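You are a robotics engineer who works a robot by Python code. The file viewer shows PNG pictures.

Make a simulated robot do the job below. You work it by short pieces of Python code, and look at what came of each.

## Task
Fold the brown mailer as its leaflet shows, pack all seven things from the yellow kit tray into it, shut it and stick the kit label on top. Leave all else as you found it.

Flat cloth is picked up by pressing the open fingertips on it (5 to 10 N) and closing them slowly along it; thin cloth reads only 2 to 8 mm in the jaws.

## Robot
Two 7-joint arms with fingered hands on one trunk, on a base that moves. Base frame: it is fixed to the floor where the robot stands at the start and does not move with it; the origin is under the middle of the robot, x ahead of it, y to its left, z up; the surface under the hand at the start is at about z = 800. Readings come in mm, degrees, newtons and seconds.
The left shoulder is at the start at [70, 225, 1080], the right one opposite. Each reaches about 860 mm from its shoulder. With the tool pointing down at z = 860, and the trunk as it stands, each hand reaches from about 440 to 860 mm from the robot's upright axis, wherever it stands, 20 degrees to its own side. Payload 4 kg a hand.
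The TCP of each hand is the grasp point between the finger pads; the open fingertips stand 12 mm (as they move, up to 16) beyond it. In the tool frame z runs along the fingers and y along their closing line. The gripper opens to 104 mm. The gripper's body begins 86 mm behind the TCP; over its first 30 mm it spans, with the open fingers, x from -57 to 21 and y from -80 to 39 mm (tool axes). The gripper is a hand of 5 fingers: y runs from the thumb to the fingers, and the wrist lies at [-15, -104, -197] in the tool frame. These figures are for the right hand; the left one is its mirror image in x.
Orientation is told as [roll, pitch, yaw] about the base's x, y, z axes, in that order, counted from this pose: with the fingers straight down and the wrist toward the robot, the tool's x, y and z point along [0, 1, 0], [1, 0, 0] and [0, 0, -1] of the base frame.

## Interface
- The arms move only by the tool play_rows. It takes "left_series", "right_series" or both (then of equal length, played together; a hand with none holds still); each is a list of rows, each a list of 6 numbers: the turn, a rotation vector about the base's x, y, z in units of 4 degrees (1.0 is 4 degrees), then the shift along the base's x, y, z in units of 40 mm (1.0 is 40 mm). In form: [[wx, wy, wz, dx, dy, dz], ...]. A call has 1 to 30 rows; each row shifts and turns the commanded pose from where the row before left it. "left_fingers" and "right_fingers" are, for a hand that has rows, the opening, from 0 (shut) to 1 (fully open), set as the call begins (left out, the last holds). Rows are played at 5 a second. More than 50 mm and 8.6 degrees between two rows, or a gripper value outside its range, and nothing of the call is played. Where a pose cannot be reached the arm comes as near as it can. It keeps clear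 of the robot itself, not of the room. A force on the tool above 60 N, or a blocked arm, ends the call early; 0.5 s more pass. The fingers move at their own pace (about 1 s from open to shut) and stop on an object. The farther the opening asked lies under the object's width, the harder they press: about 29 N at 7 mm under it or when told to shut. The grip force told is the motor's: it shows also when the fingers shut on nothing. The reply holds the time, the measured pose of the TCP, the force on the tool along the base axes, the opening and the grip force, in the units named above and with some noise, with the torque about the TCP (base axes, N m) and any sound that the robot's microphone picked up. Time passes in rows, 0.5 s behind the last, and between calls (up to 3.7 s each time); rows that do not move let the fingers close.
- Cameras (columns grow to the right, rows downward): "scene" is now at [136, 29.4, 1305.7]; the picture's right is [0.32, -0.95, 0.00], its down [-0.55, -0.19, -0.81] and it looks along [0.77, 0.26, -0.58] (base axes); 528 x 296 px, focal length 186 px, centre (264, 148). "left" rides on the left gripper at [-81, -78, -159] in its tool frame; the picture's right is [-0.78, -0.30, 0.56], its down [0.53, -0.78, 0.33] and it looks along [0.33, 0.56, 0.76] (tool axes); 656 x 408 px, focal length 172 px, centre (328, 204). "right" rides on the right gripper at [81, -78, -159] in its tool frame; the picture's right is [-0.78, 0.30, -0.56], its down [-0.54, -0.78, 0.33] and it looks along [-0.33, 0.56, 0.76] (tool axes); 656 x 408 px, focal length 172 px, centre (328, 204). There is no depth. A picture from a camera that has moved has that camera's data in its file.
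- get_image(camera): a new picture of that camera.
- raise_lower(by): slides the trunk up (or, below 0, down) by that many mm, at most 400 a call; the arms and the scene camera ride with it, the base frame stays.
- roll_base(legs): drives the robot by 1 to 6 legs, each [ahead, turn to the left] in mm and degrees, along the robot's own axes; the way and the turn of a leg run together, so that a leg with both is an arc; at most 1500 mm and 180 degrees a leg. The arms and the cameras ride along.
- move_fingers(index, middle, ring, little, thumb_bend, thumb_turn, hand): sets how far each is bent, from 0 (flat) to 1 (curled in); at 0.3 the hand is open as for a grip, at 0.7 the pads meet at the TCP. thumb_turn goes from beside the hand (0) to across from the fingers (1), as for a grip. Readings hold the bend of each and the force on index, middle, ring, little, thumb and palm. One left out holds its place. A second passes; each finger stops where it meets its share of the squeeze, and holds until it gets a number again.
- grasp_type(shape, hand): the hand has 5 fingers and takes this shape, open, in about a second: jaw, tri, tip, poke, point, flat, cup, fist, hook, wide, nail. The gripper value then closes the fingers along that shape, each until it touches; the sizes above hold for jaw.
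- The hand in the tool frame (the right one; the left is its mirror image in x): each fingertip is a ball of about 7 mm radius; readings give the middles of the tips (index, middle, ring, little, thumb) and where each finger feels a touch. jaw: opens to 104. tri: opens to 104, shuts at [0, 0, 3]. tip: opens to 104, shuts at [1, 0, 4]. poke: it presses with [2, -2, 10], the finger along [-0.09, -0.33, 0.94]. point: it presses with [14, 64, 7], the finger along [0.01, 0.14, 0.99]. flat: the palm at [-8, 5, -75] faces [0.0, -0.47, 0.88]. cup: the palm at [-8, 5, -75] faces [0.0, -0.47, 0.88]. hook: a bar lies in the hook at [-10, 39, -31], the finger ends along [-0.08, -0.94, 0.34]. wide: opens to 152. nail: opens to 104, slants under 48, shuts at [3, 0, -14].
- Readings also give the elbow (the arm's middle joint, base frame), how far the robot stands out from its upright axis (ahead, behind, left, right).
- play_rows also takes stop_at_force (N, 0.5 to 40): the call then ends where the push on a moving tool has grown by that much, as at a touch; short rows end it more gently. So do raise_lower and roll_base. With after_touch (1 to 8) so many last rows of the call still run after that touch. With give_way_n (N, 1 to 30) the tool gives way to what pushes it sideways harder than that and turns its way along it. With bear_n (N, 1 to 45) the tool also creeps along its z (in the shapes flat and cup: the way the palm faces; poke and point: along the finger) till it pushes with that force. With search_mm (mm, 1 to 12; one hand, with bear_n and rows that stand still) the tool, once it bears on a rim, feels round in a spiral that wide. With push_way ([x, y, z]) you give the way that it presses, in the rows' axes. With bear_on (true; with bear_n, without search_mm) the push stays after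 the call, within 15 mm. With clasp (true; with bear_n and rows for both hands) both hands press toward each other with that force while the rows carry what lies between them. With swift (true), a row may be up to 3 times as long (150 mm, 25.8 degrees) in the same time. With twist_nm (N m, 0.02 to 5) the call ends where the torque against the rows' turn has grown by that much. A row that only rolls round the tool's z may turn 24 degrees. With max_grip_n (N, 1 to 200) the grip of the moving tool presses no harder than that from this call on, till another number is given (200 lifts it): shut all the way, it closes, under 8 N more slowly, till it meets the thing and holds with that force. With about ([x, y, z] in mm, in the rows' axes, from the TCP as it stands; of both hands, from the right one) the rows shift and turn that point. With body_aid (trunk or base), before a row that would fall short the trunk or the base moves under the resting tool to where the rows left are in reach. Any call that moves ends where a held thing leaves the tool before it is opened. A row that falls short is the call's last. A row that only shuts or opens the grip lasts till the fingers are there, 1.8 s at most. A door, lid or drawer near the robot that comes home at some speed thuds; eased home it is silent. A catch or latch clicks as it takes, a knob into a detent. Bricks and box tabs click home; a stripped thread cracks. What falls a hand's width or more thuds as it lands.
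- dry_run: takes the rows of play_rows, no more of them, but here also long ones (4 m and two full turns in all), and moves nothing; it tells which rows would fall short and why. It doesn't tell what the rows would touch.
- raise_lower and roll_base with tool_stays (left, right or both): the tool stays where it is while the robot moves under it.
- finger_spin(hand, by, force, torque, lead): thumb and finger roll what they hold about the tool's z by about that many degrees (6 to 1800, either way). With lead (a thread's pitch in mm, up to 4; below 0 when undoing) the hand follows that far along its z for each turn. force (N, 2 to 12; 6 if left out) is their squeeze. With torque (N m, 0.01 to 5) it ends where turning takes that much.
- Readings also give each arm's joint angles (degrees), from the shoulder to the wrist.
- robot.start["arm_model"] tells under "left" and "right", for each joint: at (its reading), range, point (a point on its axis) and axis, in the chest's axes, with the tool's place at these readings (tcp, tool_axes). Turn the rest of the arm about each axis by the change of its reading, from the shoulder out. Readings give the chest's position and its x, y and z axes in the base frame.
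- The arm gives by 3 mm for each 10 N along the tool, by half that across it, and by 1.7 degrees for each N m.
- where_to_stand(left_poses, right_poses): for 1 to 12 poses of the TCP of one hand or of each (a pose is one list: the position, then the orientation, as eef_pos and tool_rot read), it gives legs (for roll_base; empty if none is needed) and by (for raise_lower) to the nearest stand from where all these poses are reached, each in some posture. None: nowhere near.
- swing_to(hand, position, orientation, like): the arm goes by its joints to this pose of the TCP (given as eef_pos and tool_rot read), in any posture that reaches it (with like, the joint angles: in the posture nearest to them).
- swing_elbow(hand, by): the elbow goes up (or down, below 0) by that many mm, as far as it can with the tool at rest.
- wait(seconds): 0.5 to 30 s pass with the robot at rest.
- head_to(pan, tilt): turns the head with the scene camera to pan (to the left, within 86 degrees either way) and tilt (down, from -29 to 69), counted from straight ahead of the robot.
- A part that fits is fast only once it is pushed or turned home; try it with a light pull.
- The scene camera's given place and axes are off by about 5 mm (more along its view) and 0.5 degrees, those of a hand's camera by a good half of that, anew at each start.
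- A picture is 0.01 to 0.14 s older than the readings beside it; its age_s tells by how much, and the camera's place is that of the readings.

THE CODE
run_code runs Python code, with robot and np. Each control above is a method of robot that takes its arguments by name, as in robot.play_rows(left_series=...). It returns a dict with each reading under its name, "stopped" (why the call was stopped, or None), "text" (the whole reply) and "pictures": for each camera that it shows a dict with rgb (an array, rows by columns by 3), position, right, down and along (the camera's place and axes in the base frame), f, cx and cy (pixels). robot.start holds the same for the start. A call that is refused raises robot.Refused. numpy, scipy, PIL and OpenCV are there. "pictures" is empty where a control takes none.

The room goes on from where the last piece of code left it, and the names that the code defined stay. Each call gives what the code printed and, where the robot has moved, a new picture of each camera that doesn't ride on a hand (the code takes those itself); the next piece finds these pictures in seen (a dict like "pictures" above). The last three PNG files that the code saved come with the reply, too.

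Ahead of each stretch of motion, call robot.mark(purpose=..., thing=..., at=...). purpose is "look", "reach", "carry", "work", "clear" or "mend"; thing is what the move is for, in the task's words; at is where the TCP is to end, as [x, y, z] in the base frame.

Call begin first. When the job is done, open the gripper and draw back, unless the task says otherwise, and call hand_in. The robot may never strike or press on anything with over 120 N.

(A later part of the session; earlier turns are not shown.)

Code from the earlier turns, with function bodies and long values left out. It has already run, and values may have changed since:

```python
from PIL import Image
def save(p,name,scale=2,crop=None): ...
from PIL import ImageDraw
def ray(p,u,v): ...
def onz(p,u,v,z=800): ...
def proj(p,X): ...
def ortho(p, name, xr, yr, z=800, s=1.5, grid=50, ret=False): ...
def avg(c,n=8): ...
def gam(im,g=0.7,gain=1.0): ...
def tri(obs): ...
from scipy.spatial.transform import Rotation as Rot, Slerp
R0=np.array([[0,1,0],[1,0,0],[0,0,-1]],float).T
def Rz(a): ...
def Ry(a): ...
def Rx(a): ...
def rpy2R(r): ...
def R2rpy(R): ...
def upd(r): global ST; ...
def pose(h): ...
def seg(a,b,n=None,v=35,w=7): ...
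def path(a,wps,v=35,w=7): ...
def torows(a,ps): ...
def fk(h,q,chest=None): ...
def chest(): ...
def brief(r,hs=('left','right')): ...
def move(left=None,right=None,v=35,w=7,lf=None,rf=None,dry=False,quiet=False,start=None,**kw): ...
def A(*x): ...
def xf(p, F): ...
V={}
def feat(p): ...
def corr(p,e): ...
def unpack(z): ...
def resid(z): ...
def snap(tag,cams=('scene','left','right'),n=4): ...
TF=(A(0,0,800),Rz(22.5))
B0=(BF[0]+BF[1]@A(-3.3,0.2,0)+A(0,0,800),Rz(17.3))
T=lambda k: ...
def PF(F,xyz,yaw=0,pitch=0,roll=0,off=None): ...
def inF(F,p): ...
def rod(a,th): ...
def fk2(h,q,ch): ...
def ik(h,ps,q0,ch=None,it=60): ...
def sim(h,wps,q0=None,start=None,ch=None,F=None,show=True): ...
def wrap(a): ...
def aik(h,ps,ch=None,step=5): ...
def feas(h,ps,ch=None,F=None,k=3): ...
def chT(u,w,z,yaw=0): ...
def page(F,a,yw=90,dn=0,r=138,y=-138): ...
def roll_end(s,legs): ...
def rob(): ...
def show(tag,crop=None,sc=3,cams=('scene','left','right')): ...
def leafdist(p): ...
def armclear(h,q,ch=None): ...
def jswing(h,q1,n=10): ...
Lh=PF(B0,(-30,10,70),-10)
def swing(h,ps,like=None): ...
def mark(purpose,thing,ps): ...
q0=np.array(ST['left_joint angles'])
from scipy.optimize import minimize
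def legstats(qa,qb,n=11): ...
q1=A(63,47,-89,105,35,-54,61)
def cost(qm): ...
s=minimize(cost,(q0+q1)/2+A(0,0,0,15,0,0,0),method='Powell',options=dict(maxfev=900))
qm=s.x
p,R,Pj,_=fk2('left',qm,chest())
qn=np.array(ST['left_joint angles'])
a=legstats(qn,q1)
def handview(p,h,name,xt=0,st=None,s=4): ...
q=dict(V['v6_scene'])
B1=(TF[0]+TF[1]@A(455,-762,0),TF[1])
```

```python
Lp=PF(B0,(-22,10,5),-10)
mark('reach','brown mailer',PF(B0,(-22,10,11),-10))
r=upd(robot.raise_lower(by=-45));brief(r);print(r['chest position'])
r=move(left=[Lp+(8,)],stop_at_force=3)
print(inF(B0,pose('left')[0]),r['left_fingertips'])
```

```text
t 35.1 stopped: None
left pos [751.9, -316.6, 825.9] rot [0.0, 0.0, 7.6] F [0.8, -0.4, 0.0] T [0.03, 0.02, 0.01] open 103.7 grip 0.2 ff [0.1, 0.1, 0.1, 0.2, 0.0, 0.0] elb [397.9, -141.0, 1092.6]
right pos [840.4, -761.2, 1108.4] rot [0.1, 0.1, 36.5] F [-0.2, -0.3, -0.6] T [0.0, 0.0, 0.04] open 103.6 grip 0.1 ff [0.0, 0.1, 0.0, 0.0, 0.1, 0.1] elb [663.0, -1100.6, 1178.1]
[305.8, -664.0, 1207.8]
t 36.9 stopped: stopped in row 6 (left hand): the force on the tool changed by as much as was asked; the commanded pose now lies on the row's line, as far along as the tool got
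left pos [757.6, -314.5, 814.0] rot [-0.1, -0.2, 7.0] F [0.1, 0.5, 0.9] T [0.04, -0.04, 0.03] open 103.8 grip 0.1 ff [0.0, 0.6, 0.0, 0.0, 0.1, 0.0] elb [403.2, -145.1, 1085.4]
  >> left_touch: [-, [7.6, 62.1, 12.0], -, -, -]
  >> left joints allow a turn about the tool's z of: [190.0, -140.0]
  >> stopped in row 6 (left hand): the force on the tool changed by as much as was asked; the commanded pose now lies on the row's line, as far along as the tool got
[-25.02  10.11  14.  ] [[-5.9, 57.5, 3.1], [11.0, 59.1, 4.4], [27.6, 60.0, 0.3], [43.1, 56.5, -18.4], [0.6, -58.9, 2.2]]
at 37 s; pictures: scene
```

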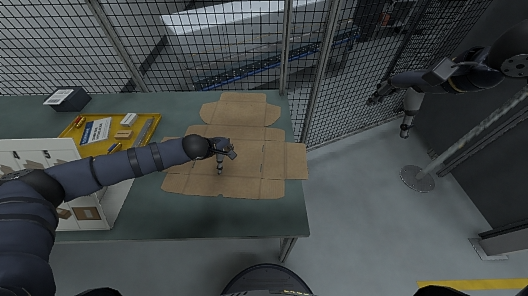

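```python
def frT(u,w,yaw): return (TF[0]+TF[1]@A(u,w,0),TF[1]@Rz(yaw))
cur=inF(B0,pose('left')[0])
def Lon(F,pitch=-1.2): return PF(F,cur,-10.3,pitch)
wps=[Lon(B0)+(3,)]
for t in np.linspace(0,1,16)[1:]:
    s_=t*t*(3-2*t)*0.5+0.5*t
    a=A(603.6,-592.8);b=A(500,-620);c=A(455,-762)
    pt=(1-s_)**2*a+2*s_*(1-s_)*b+s_**2*c
    wps.append(Lon(frT(pt[0],pt[1],-5.2*(1-s_)))+(1,))
mark('carry','brown mailer',wps[-1])
r=move(left=wps,bear_n=6,bear_on=True)
print(inF(B1,pose('left')[0]),r['left_fingertips'],r['left_joint angles'])
snap('v7');show('v7',cams=('scene',))
ortho(xf(V['v7_right'],B1),'a.png',(-220,480),(-360,360),z=1,s=1.5,grid=50)
ortho(xf(V['v7_scene'],B1),'b.png',(-220,480),(-360,360),z=1,s=1.5,grid=50)
```

```text
t 41.0 stopped: None
left pos [686.7, -529.6, 811.5] rot [-0.1, -1.8, 12.4] F [0.1, 1.0, 6.0] T [0.15, -0.28, 0.09] open 96.3 grip 0.0 ff [0.1, 7.2, 0.0, 0.0, 0.2, 0.0] elb [455.3, -252.7, 985.7]
  >> left_touch: [-, [10.3, 58.0, 9.4], -, -, -]
  >> left joints allow a turn about the tool's z of: [250.0, -40.0]
[-23.24   9.92  11.5 ] [[-5.9, 57.5, 3.1], [10.1, 57.1, 4.1], [27.6, 60.0, 0.3], [43.1, 56.5, -18.4], [-0.1, -58.9, 1.5]] [45.1, 21.3, -87.0, 117.0, 8.0, -90.1, 80.7]
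at 42 s; pictures: scene, s.png, a.png, b.png
```

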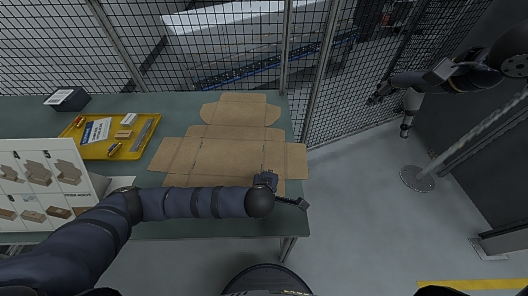

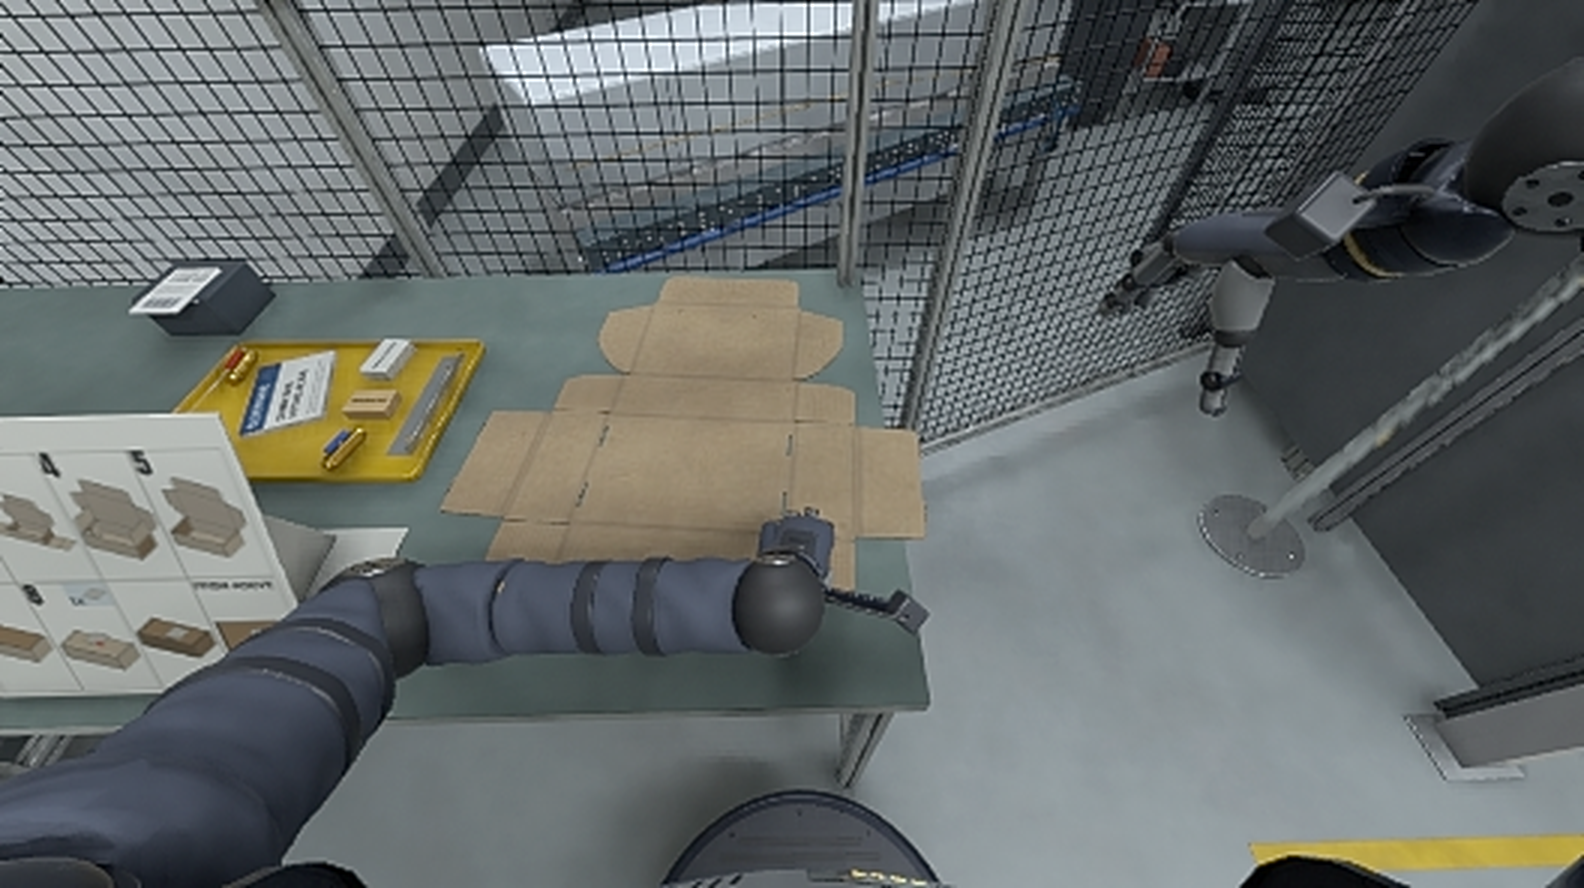

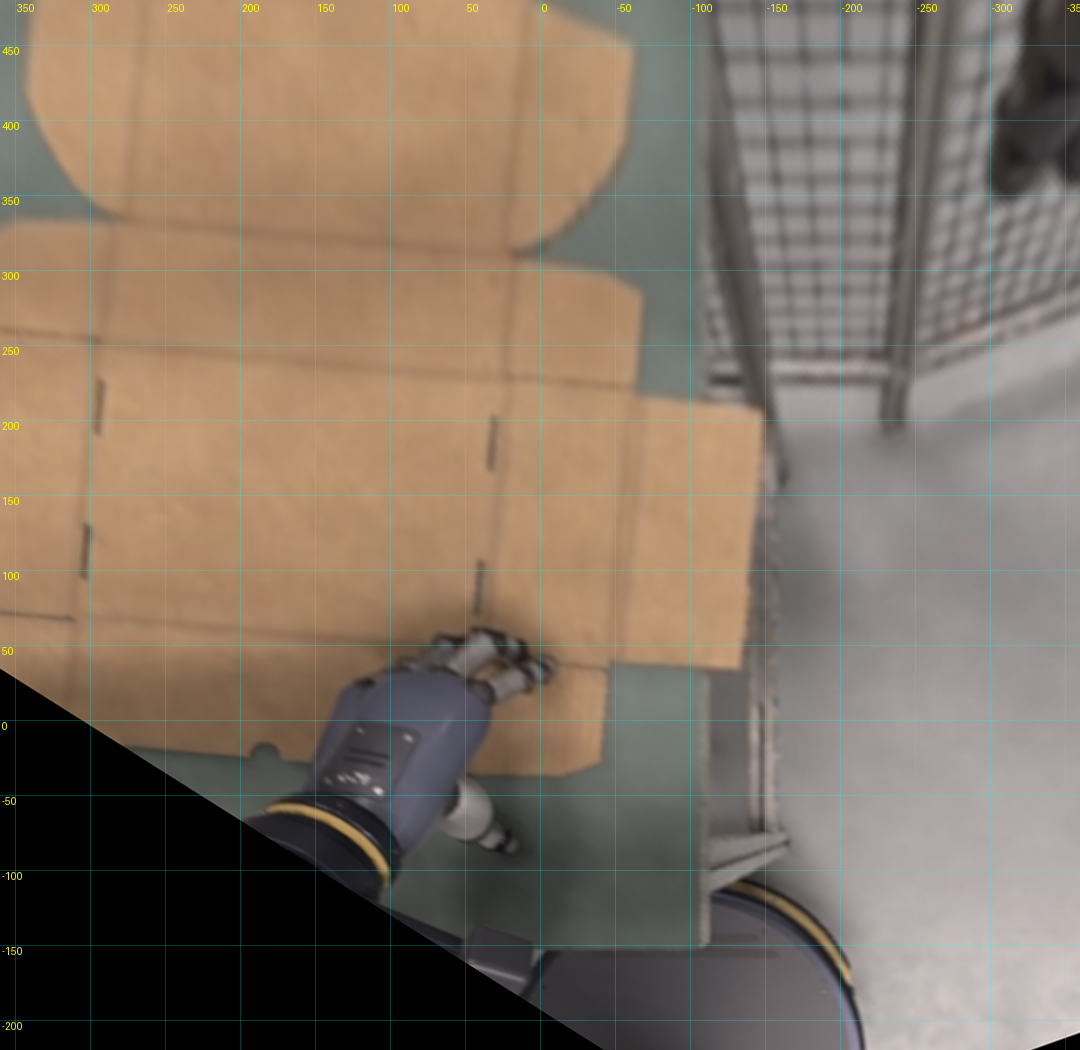

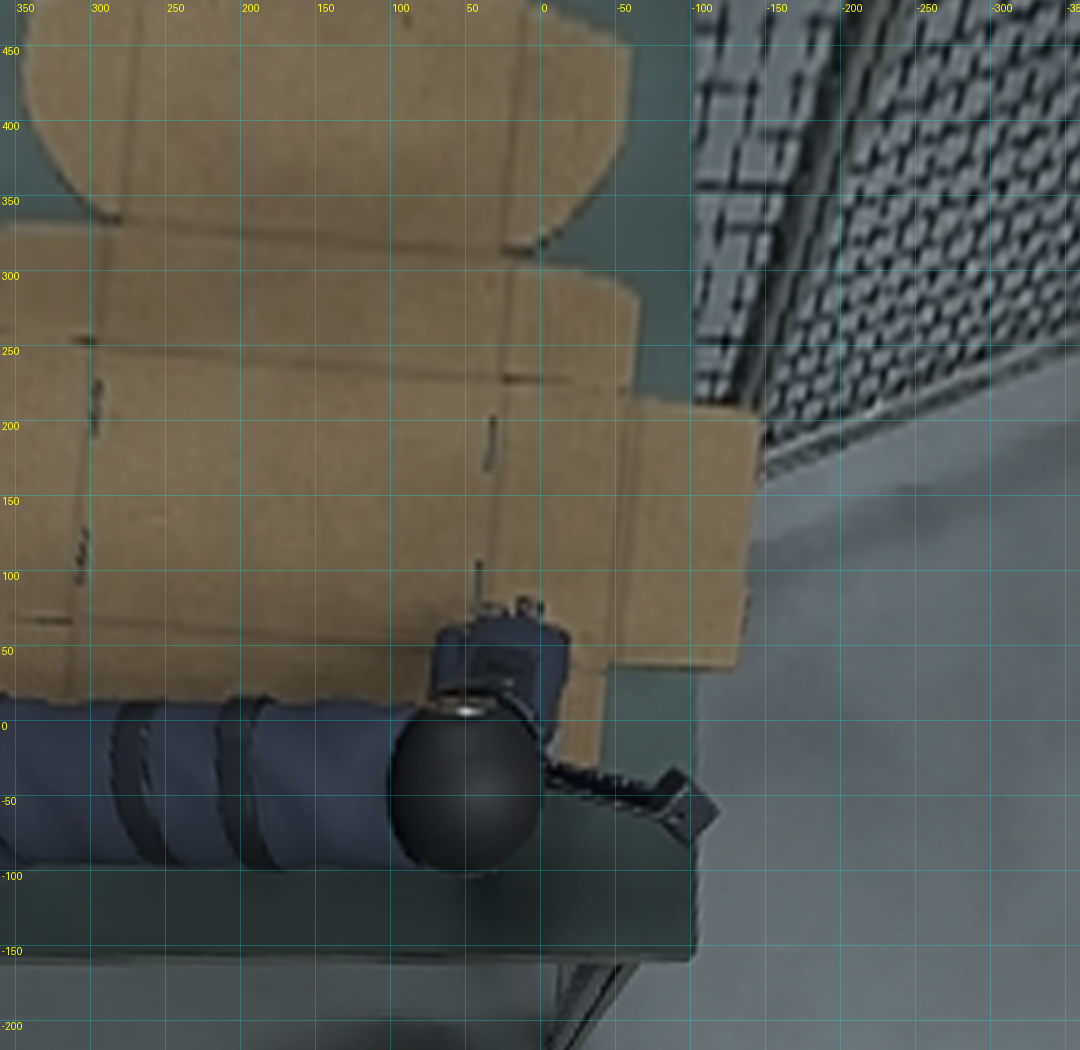

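```python
def sideR(F,xyz,yw=90,dn=0,turn=0):
    return (F[0]+F[1]@A(*xyz),F[1]@Ry(-turn)@Rz(yw)@Ry(-90+dn)@Rz(180)@R0)
Rpin=sideR(B0,(55,-294,1),87,5);print('pinch in TF',inF(TF,Rpin[0]))
Rpre=sideR(B0,(52,-350,5),87,5)
print('angle',np.degrees(Rot.from_matrix(Rpre[1]@pose('right')[1].T).magnitude()))
Rmid=(Rpre[0]+B0[1]@A(-20,-40,70),seg(pose('right'),Rpre,10)[8][1])
d=move(right=[Rmid,Rpre,Rpin],dry=True,w=8,v=40)
sim('right',[Rmid,Rpre,Rpin,sideR(B1,(55,-294,1),87,5),page(B1,0,82,8),sideR(B1,(90,-138,138),82,20,70),sideR(B1,(30,-138,125),82,20,75)])
```

```text
pinch in TF [ 631.7  -890.59    1.  ]
angle 131.33501472840993
20 every row is in reach
right fingertips at the last pose, as now bent (base frame): [[930.0, -582.0, 742.0], [914.0, -586.0, 741.0], [898.0, -594.0, 742.0], [888.0, -616.0, 745.0], [922.0, -575.0, 859.0]]
right err 0/0 q [ 45.  48. -48.  69. 104. -74.  88.] elb [  264. -1195.   252.] wr [  570. -1158.   212.]
right err 0/0 q [ 42.  37. -48.  54. 106. -69.  89.] elb [  285. -1147.   216.] wr [  582. -1129.   126.]
right err 0/0 q [ 43.  33. -50.  56. 103. -65.  94.] elb [  296. -1126.   207.] wr [  590. -1074.   122.]
right err 0/0 q [ 28.  55. -43.  65. 115. -75.  76.] elb [  198. -1221.   238.] wr [  485. -1242.   122.]
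right err 0/0 q [ 53.  23. -51.  33. 101. -71.  85.] elb [  349. -1075.   233.] wr [  643. -1077.   131.]
right err 0/0 q [  1.  51. -27. 113.  40.  -9. 112.] elb [  114. -1208.   194.] wr [  377. -1046.   161.]
right err 0/0 q [-15.  49. -20. 118.  34.  -1. 109.] elb [   53. -1202.   191.] wr [  316. -1046.   133.]
at 44 s; pictures: scene
```

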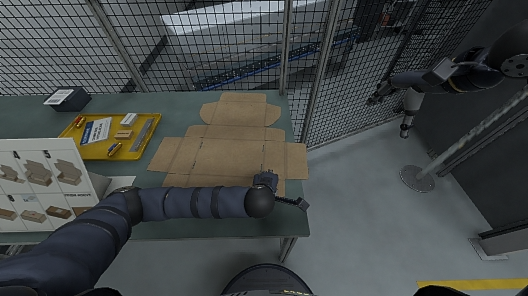

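```python
mark('reach','brown mailer',Rpin)
Lup=PF(B1,(-22,10,42),-10,-1.5)
r=move(left=[Lup+(4,)],right=[Rmid,Rpre],rf=0.42,w=8,v=40)
print(inF(B0,pose('right')[0]),r['right_joint angles'],r['right_fingertips'])
snap('v8');show('v8')
```

```text
t 48.0 stopped: None
left pos [685.8, -530.0, 837.6] rot [0.3, -0.8, 12.2] F [-0.6, 0.6, 0.6] T [0.06, -0.01, -0.03] open 97.0 grip 0.1 ff [0.0, 0.1, 0.0, 0.0, 0.1, 0.0] elb [468.9, -250.0, 995.7]
right pos [938.4, -635.3, 804.5] rot [0.4, 85.2, -75.4] F [0.2, -0.3, 0.1] T [-0.01, 0.0, -0.03] open 43.5 grip 0.2 ff [0.0, 0.0, 0.1, 0.1, 0.0, 0.0] elb [700.6, -953.1, 1014.7]
  >> left joints allow a turn about the tool's z of: [250.0, -30.0]
  >> right joints allow a turn about the tool's z of: [30.0, -120.0]
[  52.2  -349.94    4.5 ] [41.6, 37.3, -47.3, 54.2, 105.6, -69.5, 88.4] [[4.8, 29.1, 4.9], [-11.3, 29.0, 3.8], [-27.8, 29.9, -0.2], [-41.2, 32.1, -12.2], [-0.3, -30.0, 3.3]]
at 49 s; pictures: scene, s.png, l.png, r.png
```

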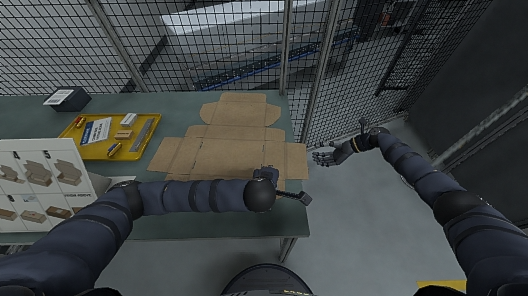

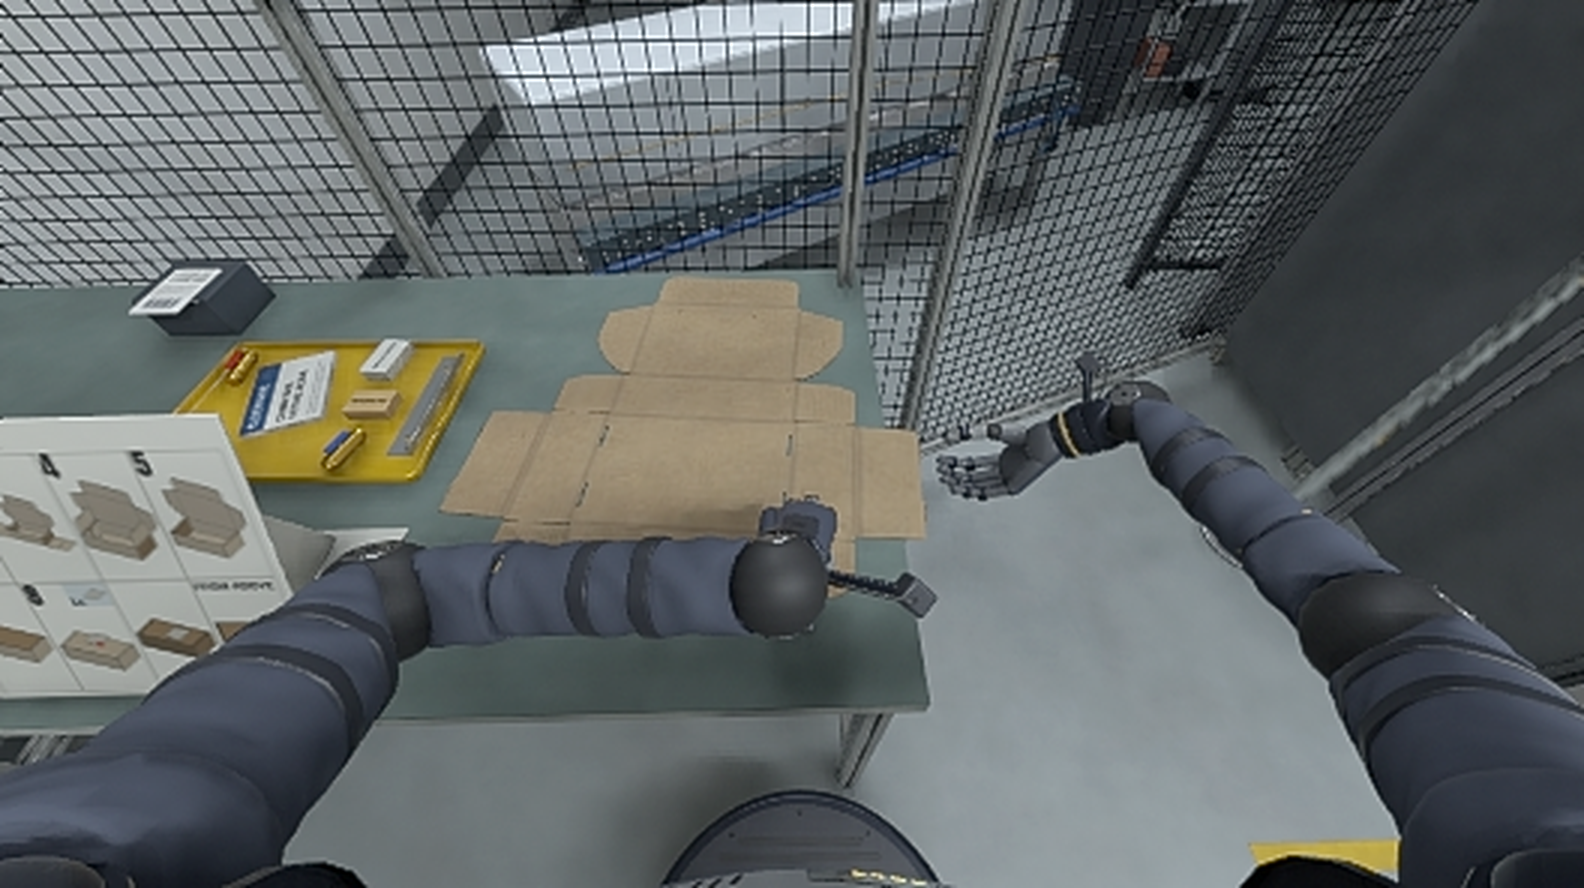

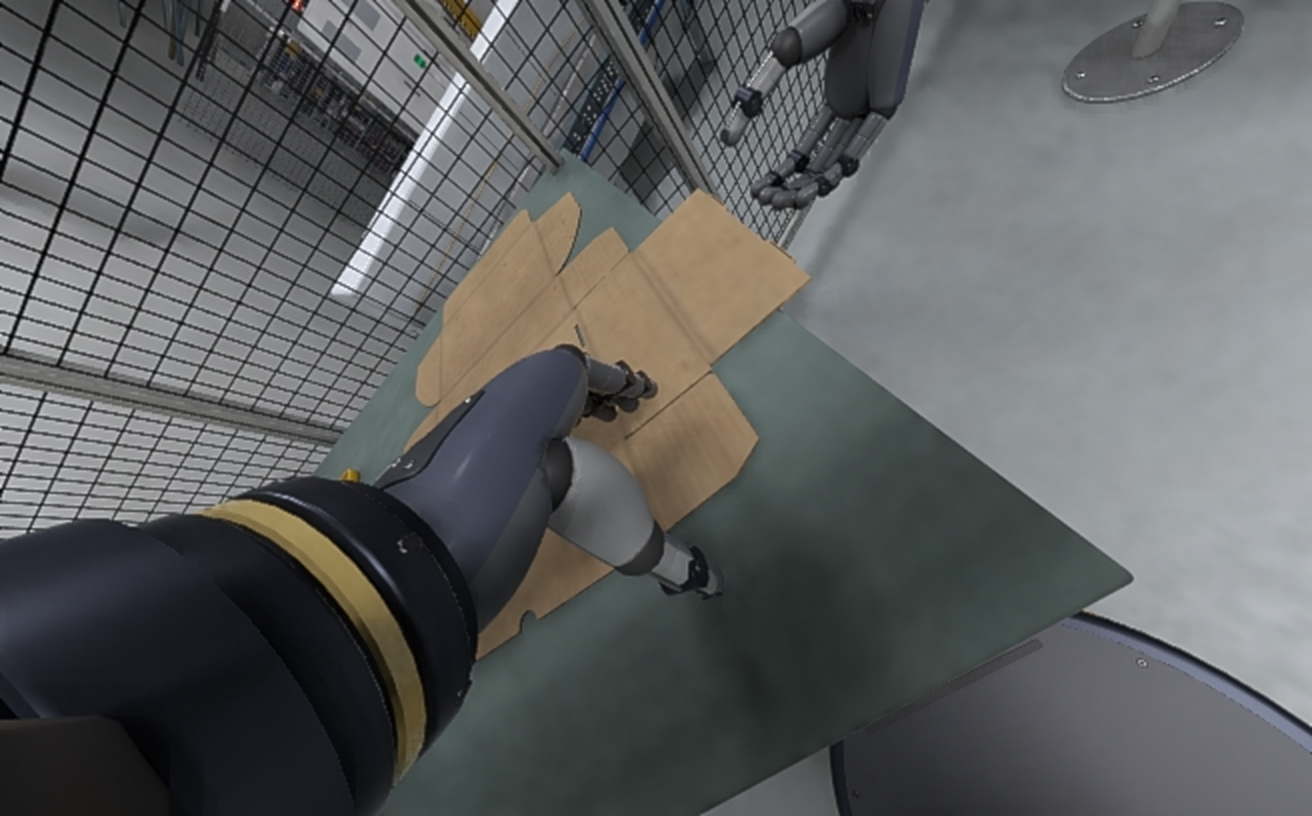

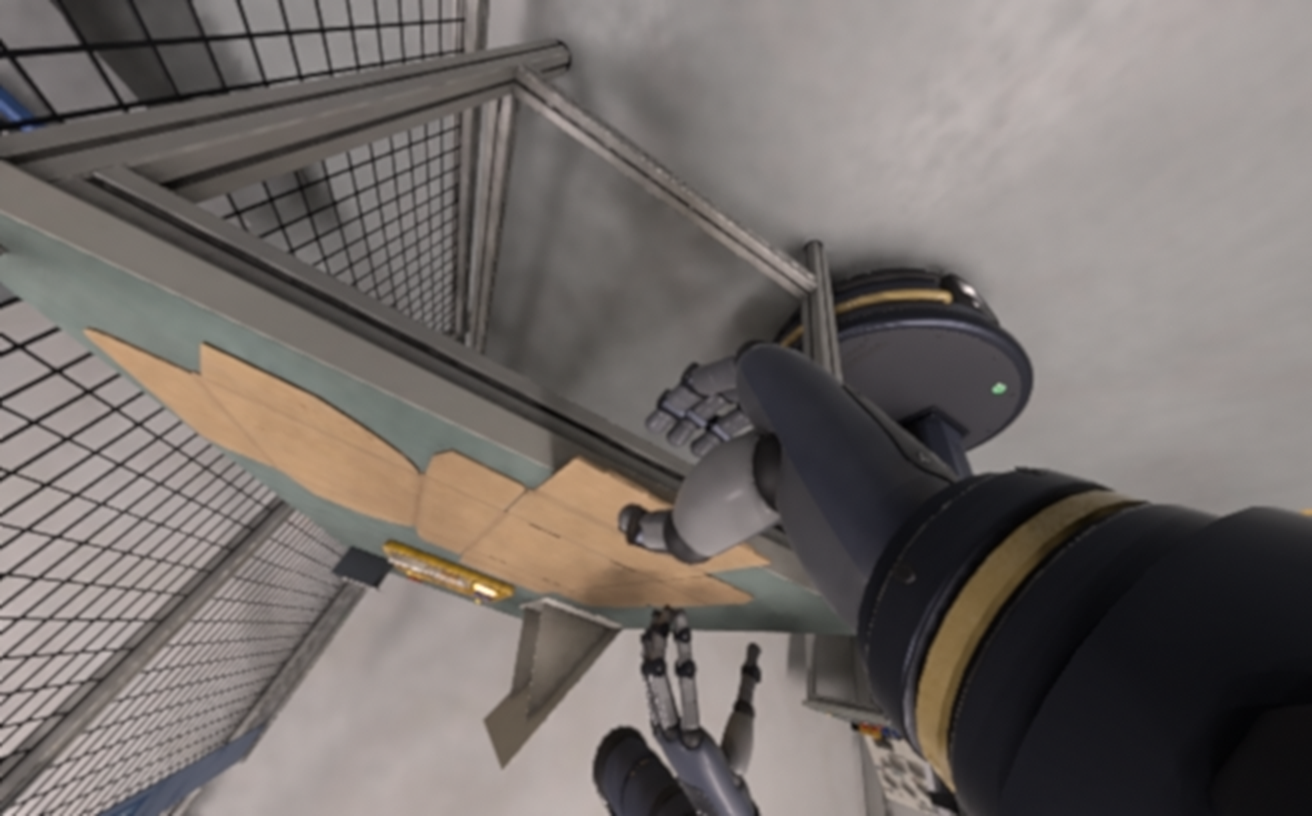

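```python
r=move(right=[Rpin+(4,)],quiet=True)
def still(h,n=3,**kw):
    hs=(h,) if isinstance(h,str) else h
    r=upd(robot.play_rows(**{x+'_series':[[0.]*6]*n for x in hs},**kw));brief(r,hs);return r
r=still('right',1,right_fingers=0,max_grip_n=14)
print(inF(B0,pose('right')[0]),r['right_fingertips'])
```

```text
t 54.0 stopped: None
right pos [925.2, -581.5, 802.2] rot [1.6, 85.0, -74.2] F [-0.2, 0.3, -0.2] T [0.05, -0.07, 0.03] open 0.0 grip 14.0 ff [2.6, 0.5, 1.3, 1.2, 5.7, 0.0] elb [703.3, -925.8, 1006.9]
  >> left_mean force: [-0.07, -0.19, 0.03]
  >> right_mean force: [-0.03, -0.37, -0.21]
  >> right_touch: [[5.6, -3.2, 4.3], [-11.4, -3.8, 2.7], [-27.8, -2.8, -0.4], [-42.7, -2.3, -12.8], [0.7, -6.6, 3.2]]
  >> right joints allow a turn about the tool's z of: [30.0, -120.0]
[  55.6  -294.65    2.2 ] [[5.9, 2.8, 4.0], [-11.3, 4.1, 3.5], [-28.2, 3.3, 0.8], [-43.2, 3.2, -12.3], [0.0, -10.9, 3.8]]
at 54 s; pictures: scene
```

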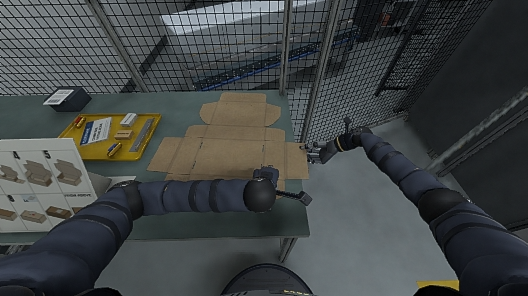

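```python
def rel(F,ps): return (F[1].T@(ps[0]-F[0]),F[1].T@ps[1])
def ab(F,ps): return (F[0]+F[1]@ps[0],F[1]@ps[1])
g=rel(B0,pose('right'));g=(g[0]-A(0,0,2),g[1])
wps=[]
for t in np.linspace(0,1,15)[1:]:
    s_=t*t*(3-2*t)*0.6+0.4*t
    a=A(603.6,-592.8);b=A(510,-630);c=A(455,-760)
    pt=(1-s_)**2*a+2*s_*(1-s_)*b+s_**2*c
    wps.append(ab(frT(pt[0],pt[1],-5.2*(1-s_)),g)+(1,))
mark('carry','brown mailer',wps[-1])
r=move(right=wps)
snap('v9');show('v9',cams=('scene',))
ortho(xf(V['v9_left'],B1),'a.png',(-220,480),(-360,360),z=2,s=1.5,grid=50)
ortho(xf(V['v9_scene'],B1),'b.png',(-220,480),(-360,360),z=2,s=1.5,grid=50)
```

```text
t 57.3 stopped: None
right pos [874.4, -780.5, 798.1] rot [-0.1, 84.9, -70.7] F [0.4, 0.4, 0.7] T [0.13, -0.07, -0.05] open 0.0 grip 13.3 ff [8.1, 1.9, 2.8, 1.4, 14.5, 0.0] elb [647.8, -1050.1, 1034.4]
  >> right_touch: [[7.5, -2.7, 3.8], [-10.5, -3.0, 3.3], [-28.0, -2.8, -0.2], [-42.4, -2.1, -13.3], [0.2, -6.0, 2.7]]
  >> right joints allow a turn about the tool's z of: [50.0, -120.0]
at 58 s; pictures: scene, s.png, a.png, b.png
```

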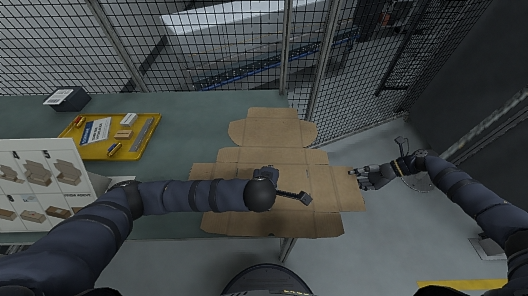

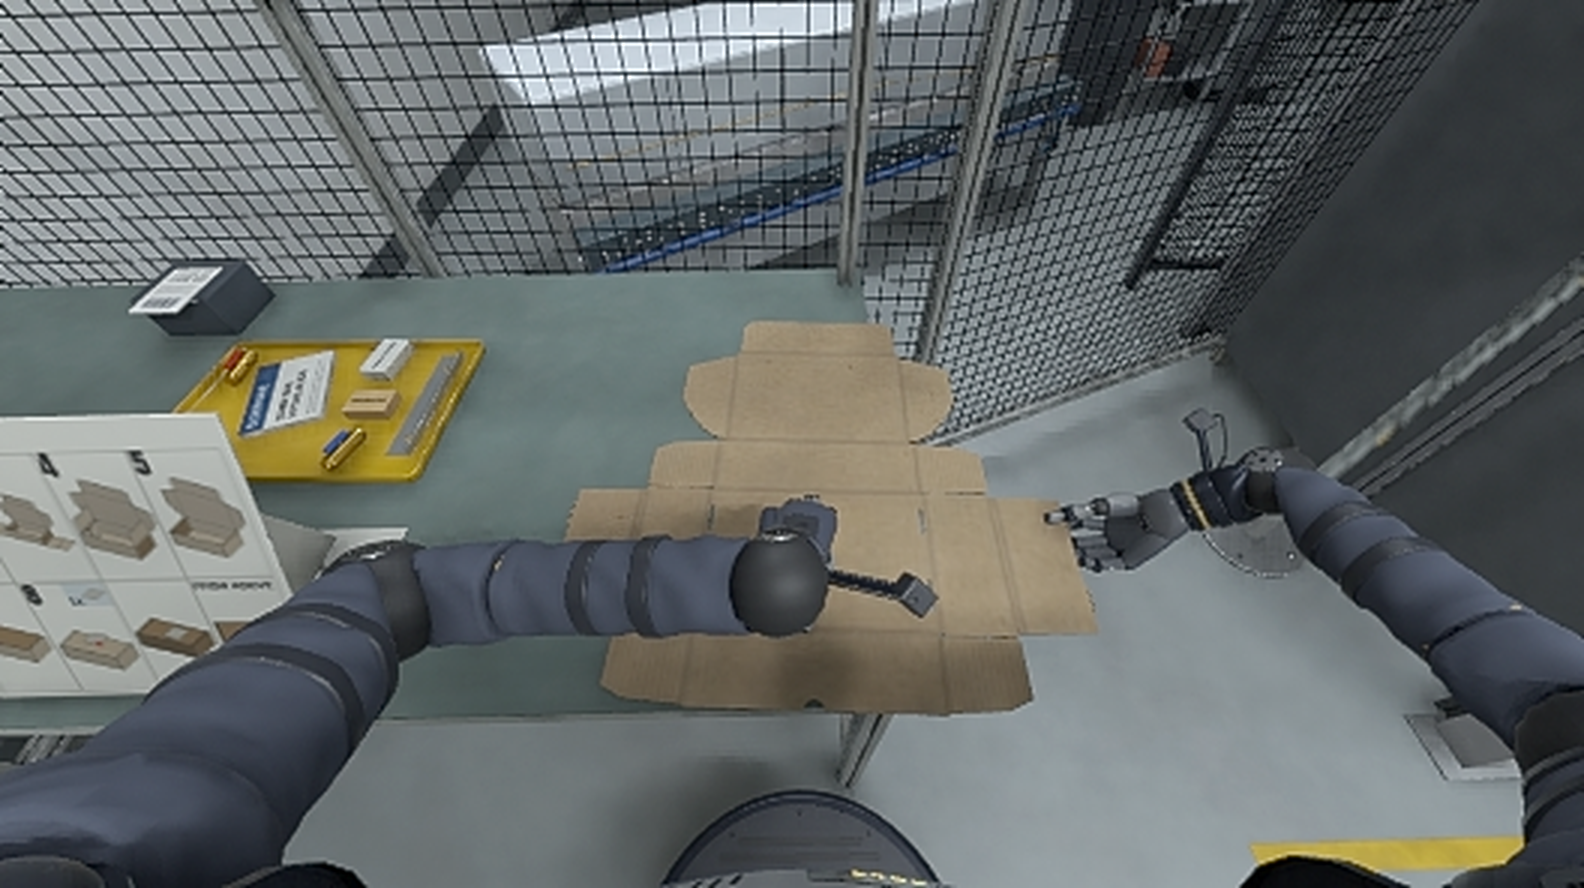

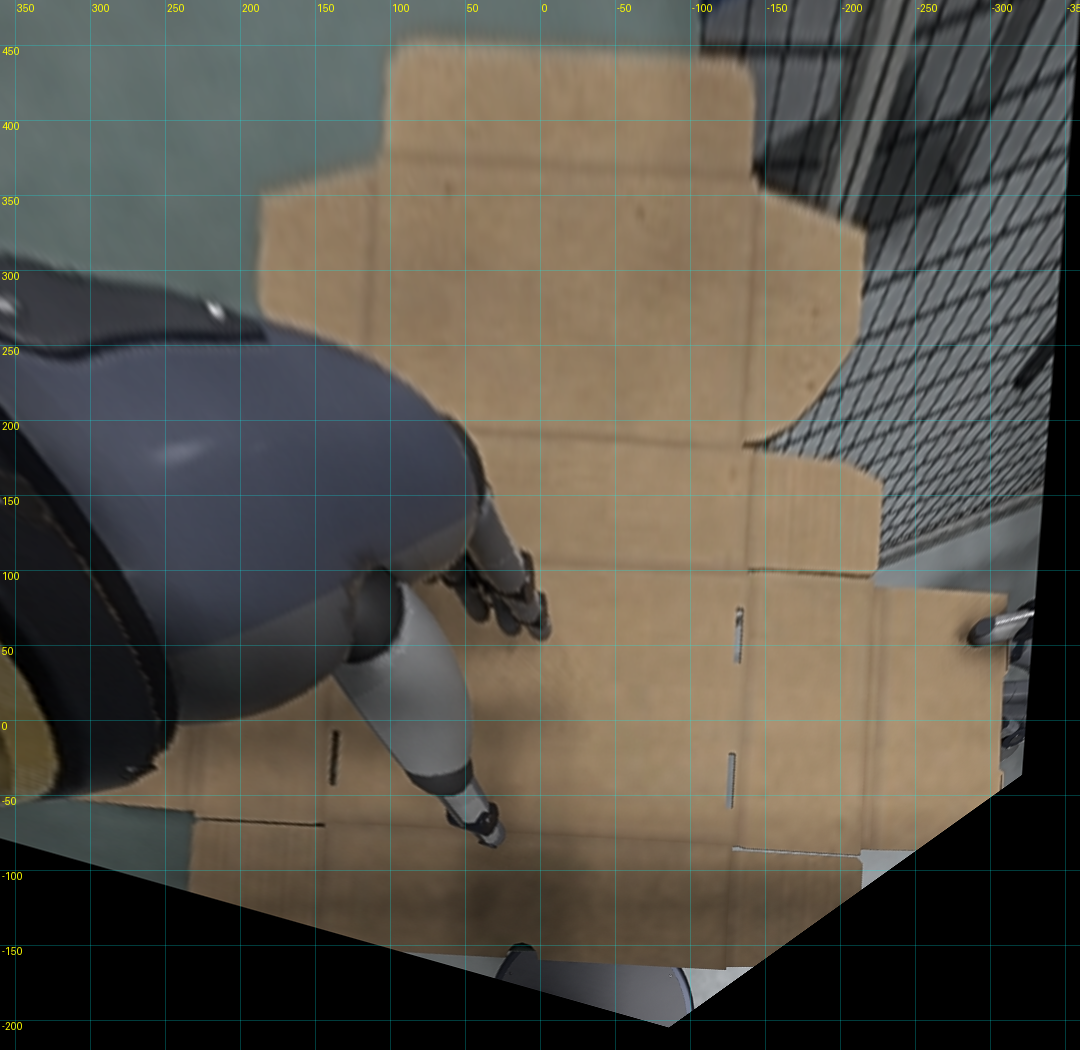

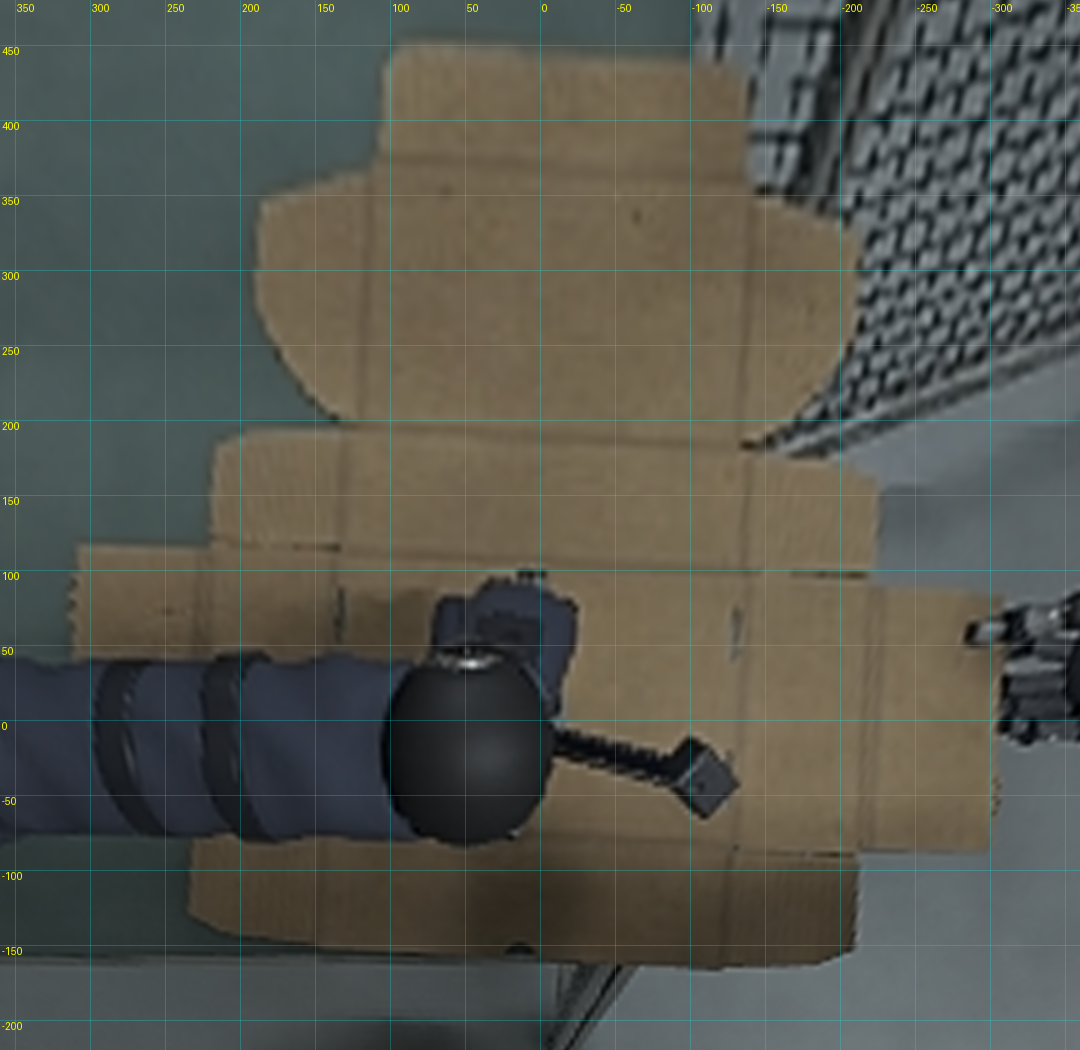

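```python
lib5=r'''
def mir(P): return [(x,-y) for x,y in P]
_ear=lambda s:[(s*94,135),(s*173,135),(s*168,198),(s*157,222),(s*94,222)]
_dust=[(177,127),(180,141),(194,162),(219,183),(255,201),(320,201),(346,127)]
_out=[(-93,138),(93,138),(93,221),(-93,221)];_sp=[(-90,221),(90,221),(90,228),(-90,228)];_in=[(-89,228),(89,228),(86,309),(-86,309)]
# name:(parent,hinge point,axis,polygon)
PAN={'base':(None,None,None,[(-91,-138),(91,-138),(91,138),(-91,138)]),
'F':('base',(-91,0),(0,1),[(-175,-135),(-91,-135),(-91,135),(-175,135)]),
'B':('base',(91,0),(0,-1),[(91,-135),(175,-135),(175,135),(91,135)]),
'eFL':('F',(0,135),(1,0),_ear(-1)),'eFR':('F',(0,-135),(-1,0),mir(_ear(-1))),
'eBL':('B',(0,135),(1,0),_ear(1)),'eBR':('B',(0,-135),(-1,0),mir(_ear(1))),
'lid':('B',(175,0),(0,-1),[(175,-127),(353,-127),(353,127),(175,127)]),
'dL':('lid',(0,127),(1,0),_dust),'dR':('lid',(0,-127),(-1,0),mir(_dust)),
'T':('lid',(353,0),(0,-1),[(353,-123),(415,-122),(426,-116),(431,-104),(431,104),(426,116),(415,122),(353,123)]),
'oL':('base',(0,138),(1,0),_out),'sL':('oL',(0,221),(1,0),_sp),'iL':('sL',(0,228),(1,0),_in),
'oR':('base',(0,-138),(-1,0),mir(_out)),'sR':('oR',(0,-221),(-1,0),mir(_sp)),'iR':('sR',(0,-228),(-1,0),mir(_in))}
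ZM=1.0
def boxT(ang):
    Tm={}
    for n,(par,hp,ax,poly) in PAN.items():
        if par is None: Tm[n]=(np.eye(3),A(0,0,ZM));continue
        Rp,tp=Tm[par];Ri=rod(A(ax[0],ax[1],0),np.radians(ang.get(n,0)));h=A(hp[0],hp[1],0)
        Tm[n]=(Rp@Ri,tp+Rp@(h-Ri@h))
    return Tm
def bpt(ang,n,x,y,z=0):
    R,t=boxT(ang)[n];return R@A(x,y,z)+t
def overlay(p,F,ang,name,sc=2,crop=None,pts=None,only=None,g=0.8):
    q=xf(p,F);im=Image.fromarray(gam(p['rgb'],g,1.15));x0=y0=0
    if crop: im=im.crop(crop);x0,y0=crop[:2]
    im=im.resize((int(im.width*sc),int(im.height*sc)),Image.LANCZOS);d=ImageDraw.Draw(im,'RGBA')
    if ang is not None:
      for n,(R,t) in boxT(ang).items():
        if only and n not in only: continue
        Pp=np.array([R@A(x,y,0)+t for x,y in PAN[n][3]])
        for a,b in zip(Pp,np.roll(Pp,-1,0)):
            uv,w=proj(q,a+np.outer(np.linspace(0,1,12),b-a));uv=(uv[w>15]-[x0,y0])*sc
            if len(uv)>1: d.line([tuple(u) for u in uv],fill=(0,255,255,150))
    for c,rr in pts or []:
        uv,w=proj(p,c)
        if w>20: u=(uv-[x0,y0])*sc;k=rr*p['f']/w*sc;d.ellipse([u[0]-k,u[1]-k,u[0]+k,u[1]+k],outline=(255,0,0,140))
    im.save(name)
def two(a,b,l1,l2,side):
    d=b-a;L=np.linalg.norm(d);u=d/L
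    if L>=l1+l2: return a+u*L*l1/(l1+l2)
    x=(l1*l1-l2*l2+L*L)/(2*L);n=side-u*(side@u);n/=np.linalg.norm(n)
    return a+u*x+n*np.sqrt(max(0,l1*l1-x*x))
def jawtips(op):
    o=A([6,59,3],[-11,59,4],[-28,60,0],[-43,57,-19],[0,-60,2]);m=A([5,29,5],[-11,29,4],[-28,30,0],[-41,32,-12],[0,-30,3]);c=A([6,7,4],[-11,7,4],[-27,8,0],[-42,10,-12],[0,-8,3])
    return m+(o-m)*(op-.42)/.58 if op>.42 else c+(m-c)*op/.42
def hsph(h,tips):
    # tips given for the right hand (tool frame); returns (name,centre,radius) in the tool frame of hand h
    S=[];M=A([11,29,-72],[-11,31,-75],[-30,29,-73],[-47,26,-76])
    def cap(n,a,b,r1,r2,k): S.extend((n,a+(b-a)*t,r1+(r2-r1)*t) for t in np.linspace(0,1,k))
    for i,n in enumerate(['idx','mid','ring','lit']):
        l1,l2=(47,35) if i<3 else (41,29)
        k=two(M[i],tips[i],l1,l2,A(0,.9,-.4));cap(n+'P',M[i],k,10,9,6);cap(n,k,tips[i],8.5,7,6)
    c=A(2,-25,-88);k=two(c,tips[4],47,49,A(0,-1,0));cap('thP',c,k,16,12,5);cap('th',k,tips[4],10,7.5,7)
    for x in (-42,-26,-10,7):
        cap('palm',A(x,18,-84),A(-15+(x+15)*.6,-40,-122),16,19,5)
    cap('wrist',A(-15,-55,-140),A(-15,-104,-197),34,36,4);S.append(('ball',A(-15,-104,-197),48))
    S.append(('cam',A(85,-85,-169),26));cap('cam',A(80,-90,-180),A(10,-90,-175),10,10,4)
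    sg=A(1,1,1) if h=='right' else A(-1,1,1)
    return [s[0] for s in S],np.array([s[1] for s in S])*sg,np.array([s[2] for s in S])
def curtips(h): return np.array(ST[h+'_fingertips'])*(A(1,1,1) if h=='right' else A(-1,1,1))
def hworld(h,ps=None,tips=None):
    ps=ps or pose(h);n,C,r=hsph(h,curtips(h) if tips is None else tips);return n,C@ps[1].T+ps[0],r
def polyd(C,poly):
    Pp=np.array(poly,float);E=np.roll(Pp,-1,0)-Pp;D=C[:,None,:2]-Pp[None]
    cr=E[None,:,0]*D[...,1]-E[None,:,1]*D[...,0];ins=(cr>=0).all(1)|(cr<=0).all(1)
    t=np.clip((D*E[None]).sum(-1)/(E*E).sum(-1),0,1);d2=np.linalg.norm(D-t[...,None]*E[None],axis=-1).min(1)
    return np.hypot(np.where(ins,0,d2),C[:,2])
def clear(h,ps,F,ang,tips=None,lim=6,other=None,table=True):
    n,C,r=hworld(h,ps,tips);Cb=(C-F[0])@F[1];out={}
    for k,(R,t) in boxT(ang).items():
        d=polyd((Cb-t)@R,PAN[k][3])-r-1
        for i in np.where(d<lim)[0]: out[(n[i],k)]=min(out.get((n[i],k),99),d[i])
    if table:
        Ct=(C-TF[0])@TF[1];d=np.linalg.norm(Ct-np.clip(Ct,[301,-866,-70],[1051,900,0]),axis=1)-r
        for i in np.where(d<lim)[0]: out[(n[i],'table')]=min(out.get((n[i],'table'),99),d[i])
    if other is not None:
        n2,C2,r2=other;D=np.linalg.norm(C[:,None]-C2[None],axis=-1)-r[:,None]-r2[None];i,j=np.unravel_index(D.argmin(),D.shape)
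        if D[i,j]<25: out[(n[i],'other '+n2[j])]=D[i,j]
    return ' '.join('%s/%s:%.0f'%(a,b,d) for (a,b),d in sorted(out.items(),key=lambda x:x[1]))
def hpts(h): n,C,r=hworld(h);return list(zip(C,r))
'''
exec(lib5)
B2=frT(455+15.5,-762+2.5,-3.2)
overlay(V['v6_left'],B0,{},'a.png')
overlay(V['v9_left'],B2,{},'b.png',pts=hpts('right'))
overlay(V['v9_right'],B2,{},'c.png',pts=hpts('left'))
```

```text
at 58 s; pictures: a.png, b.png, c.png
```

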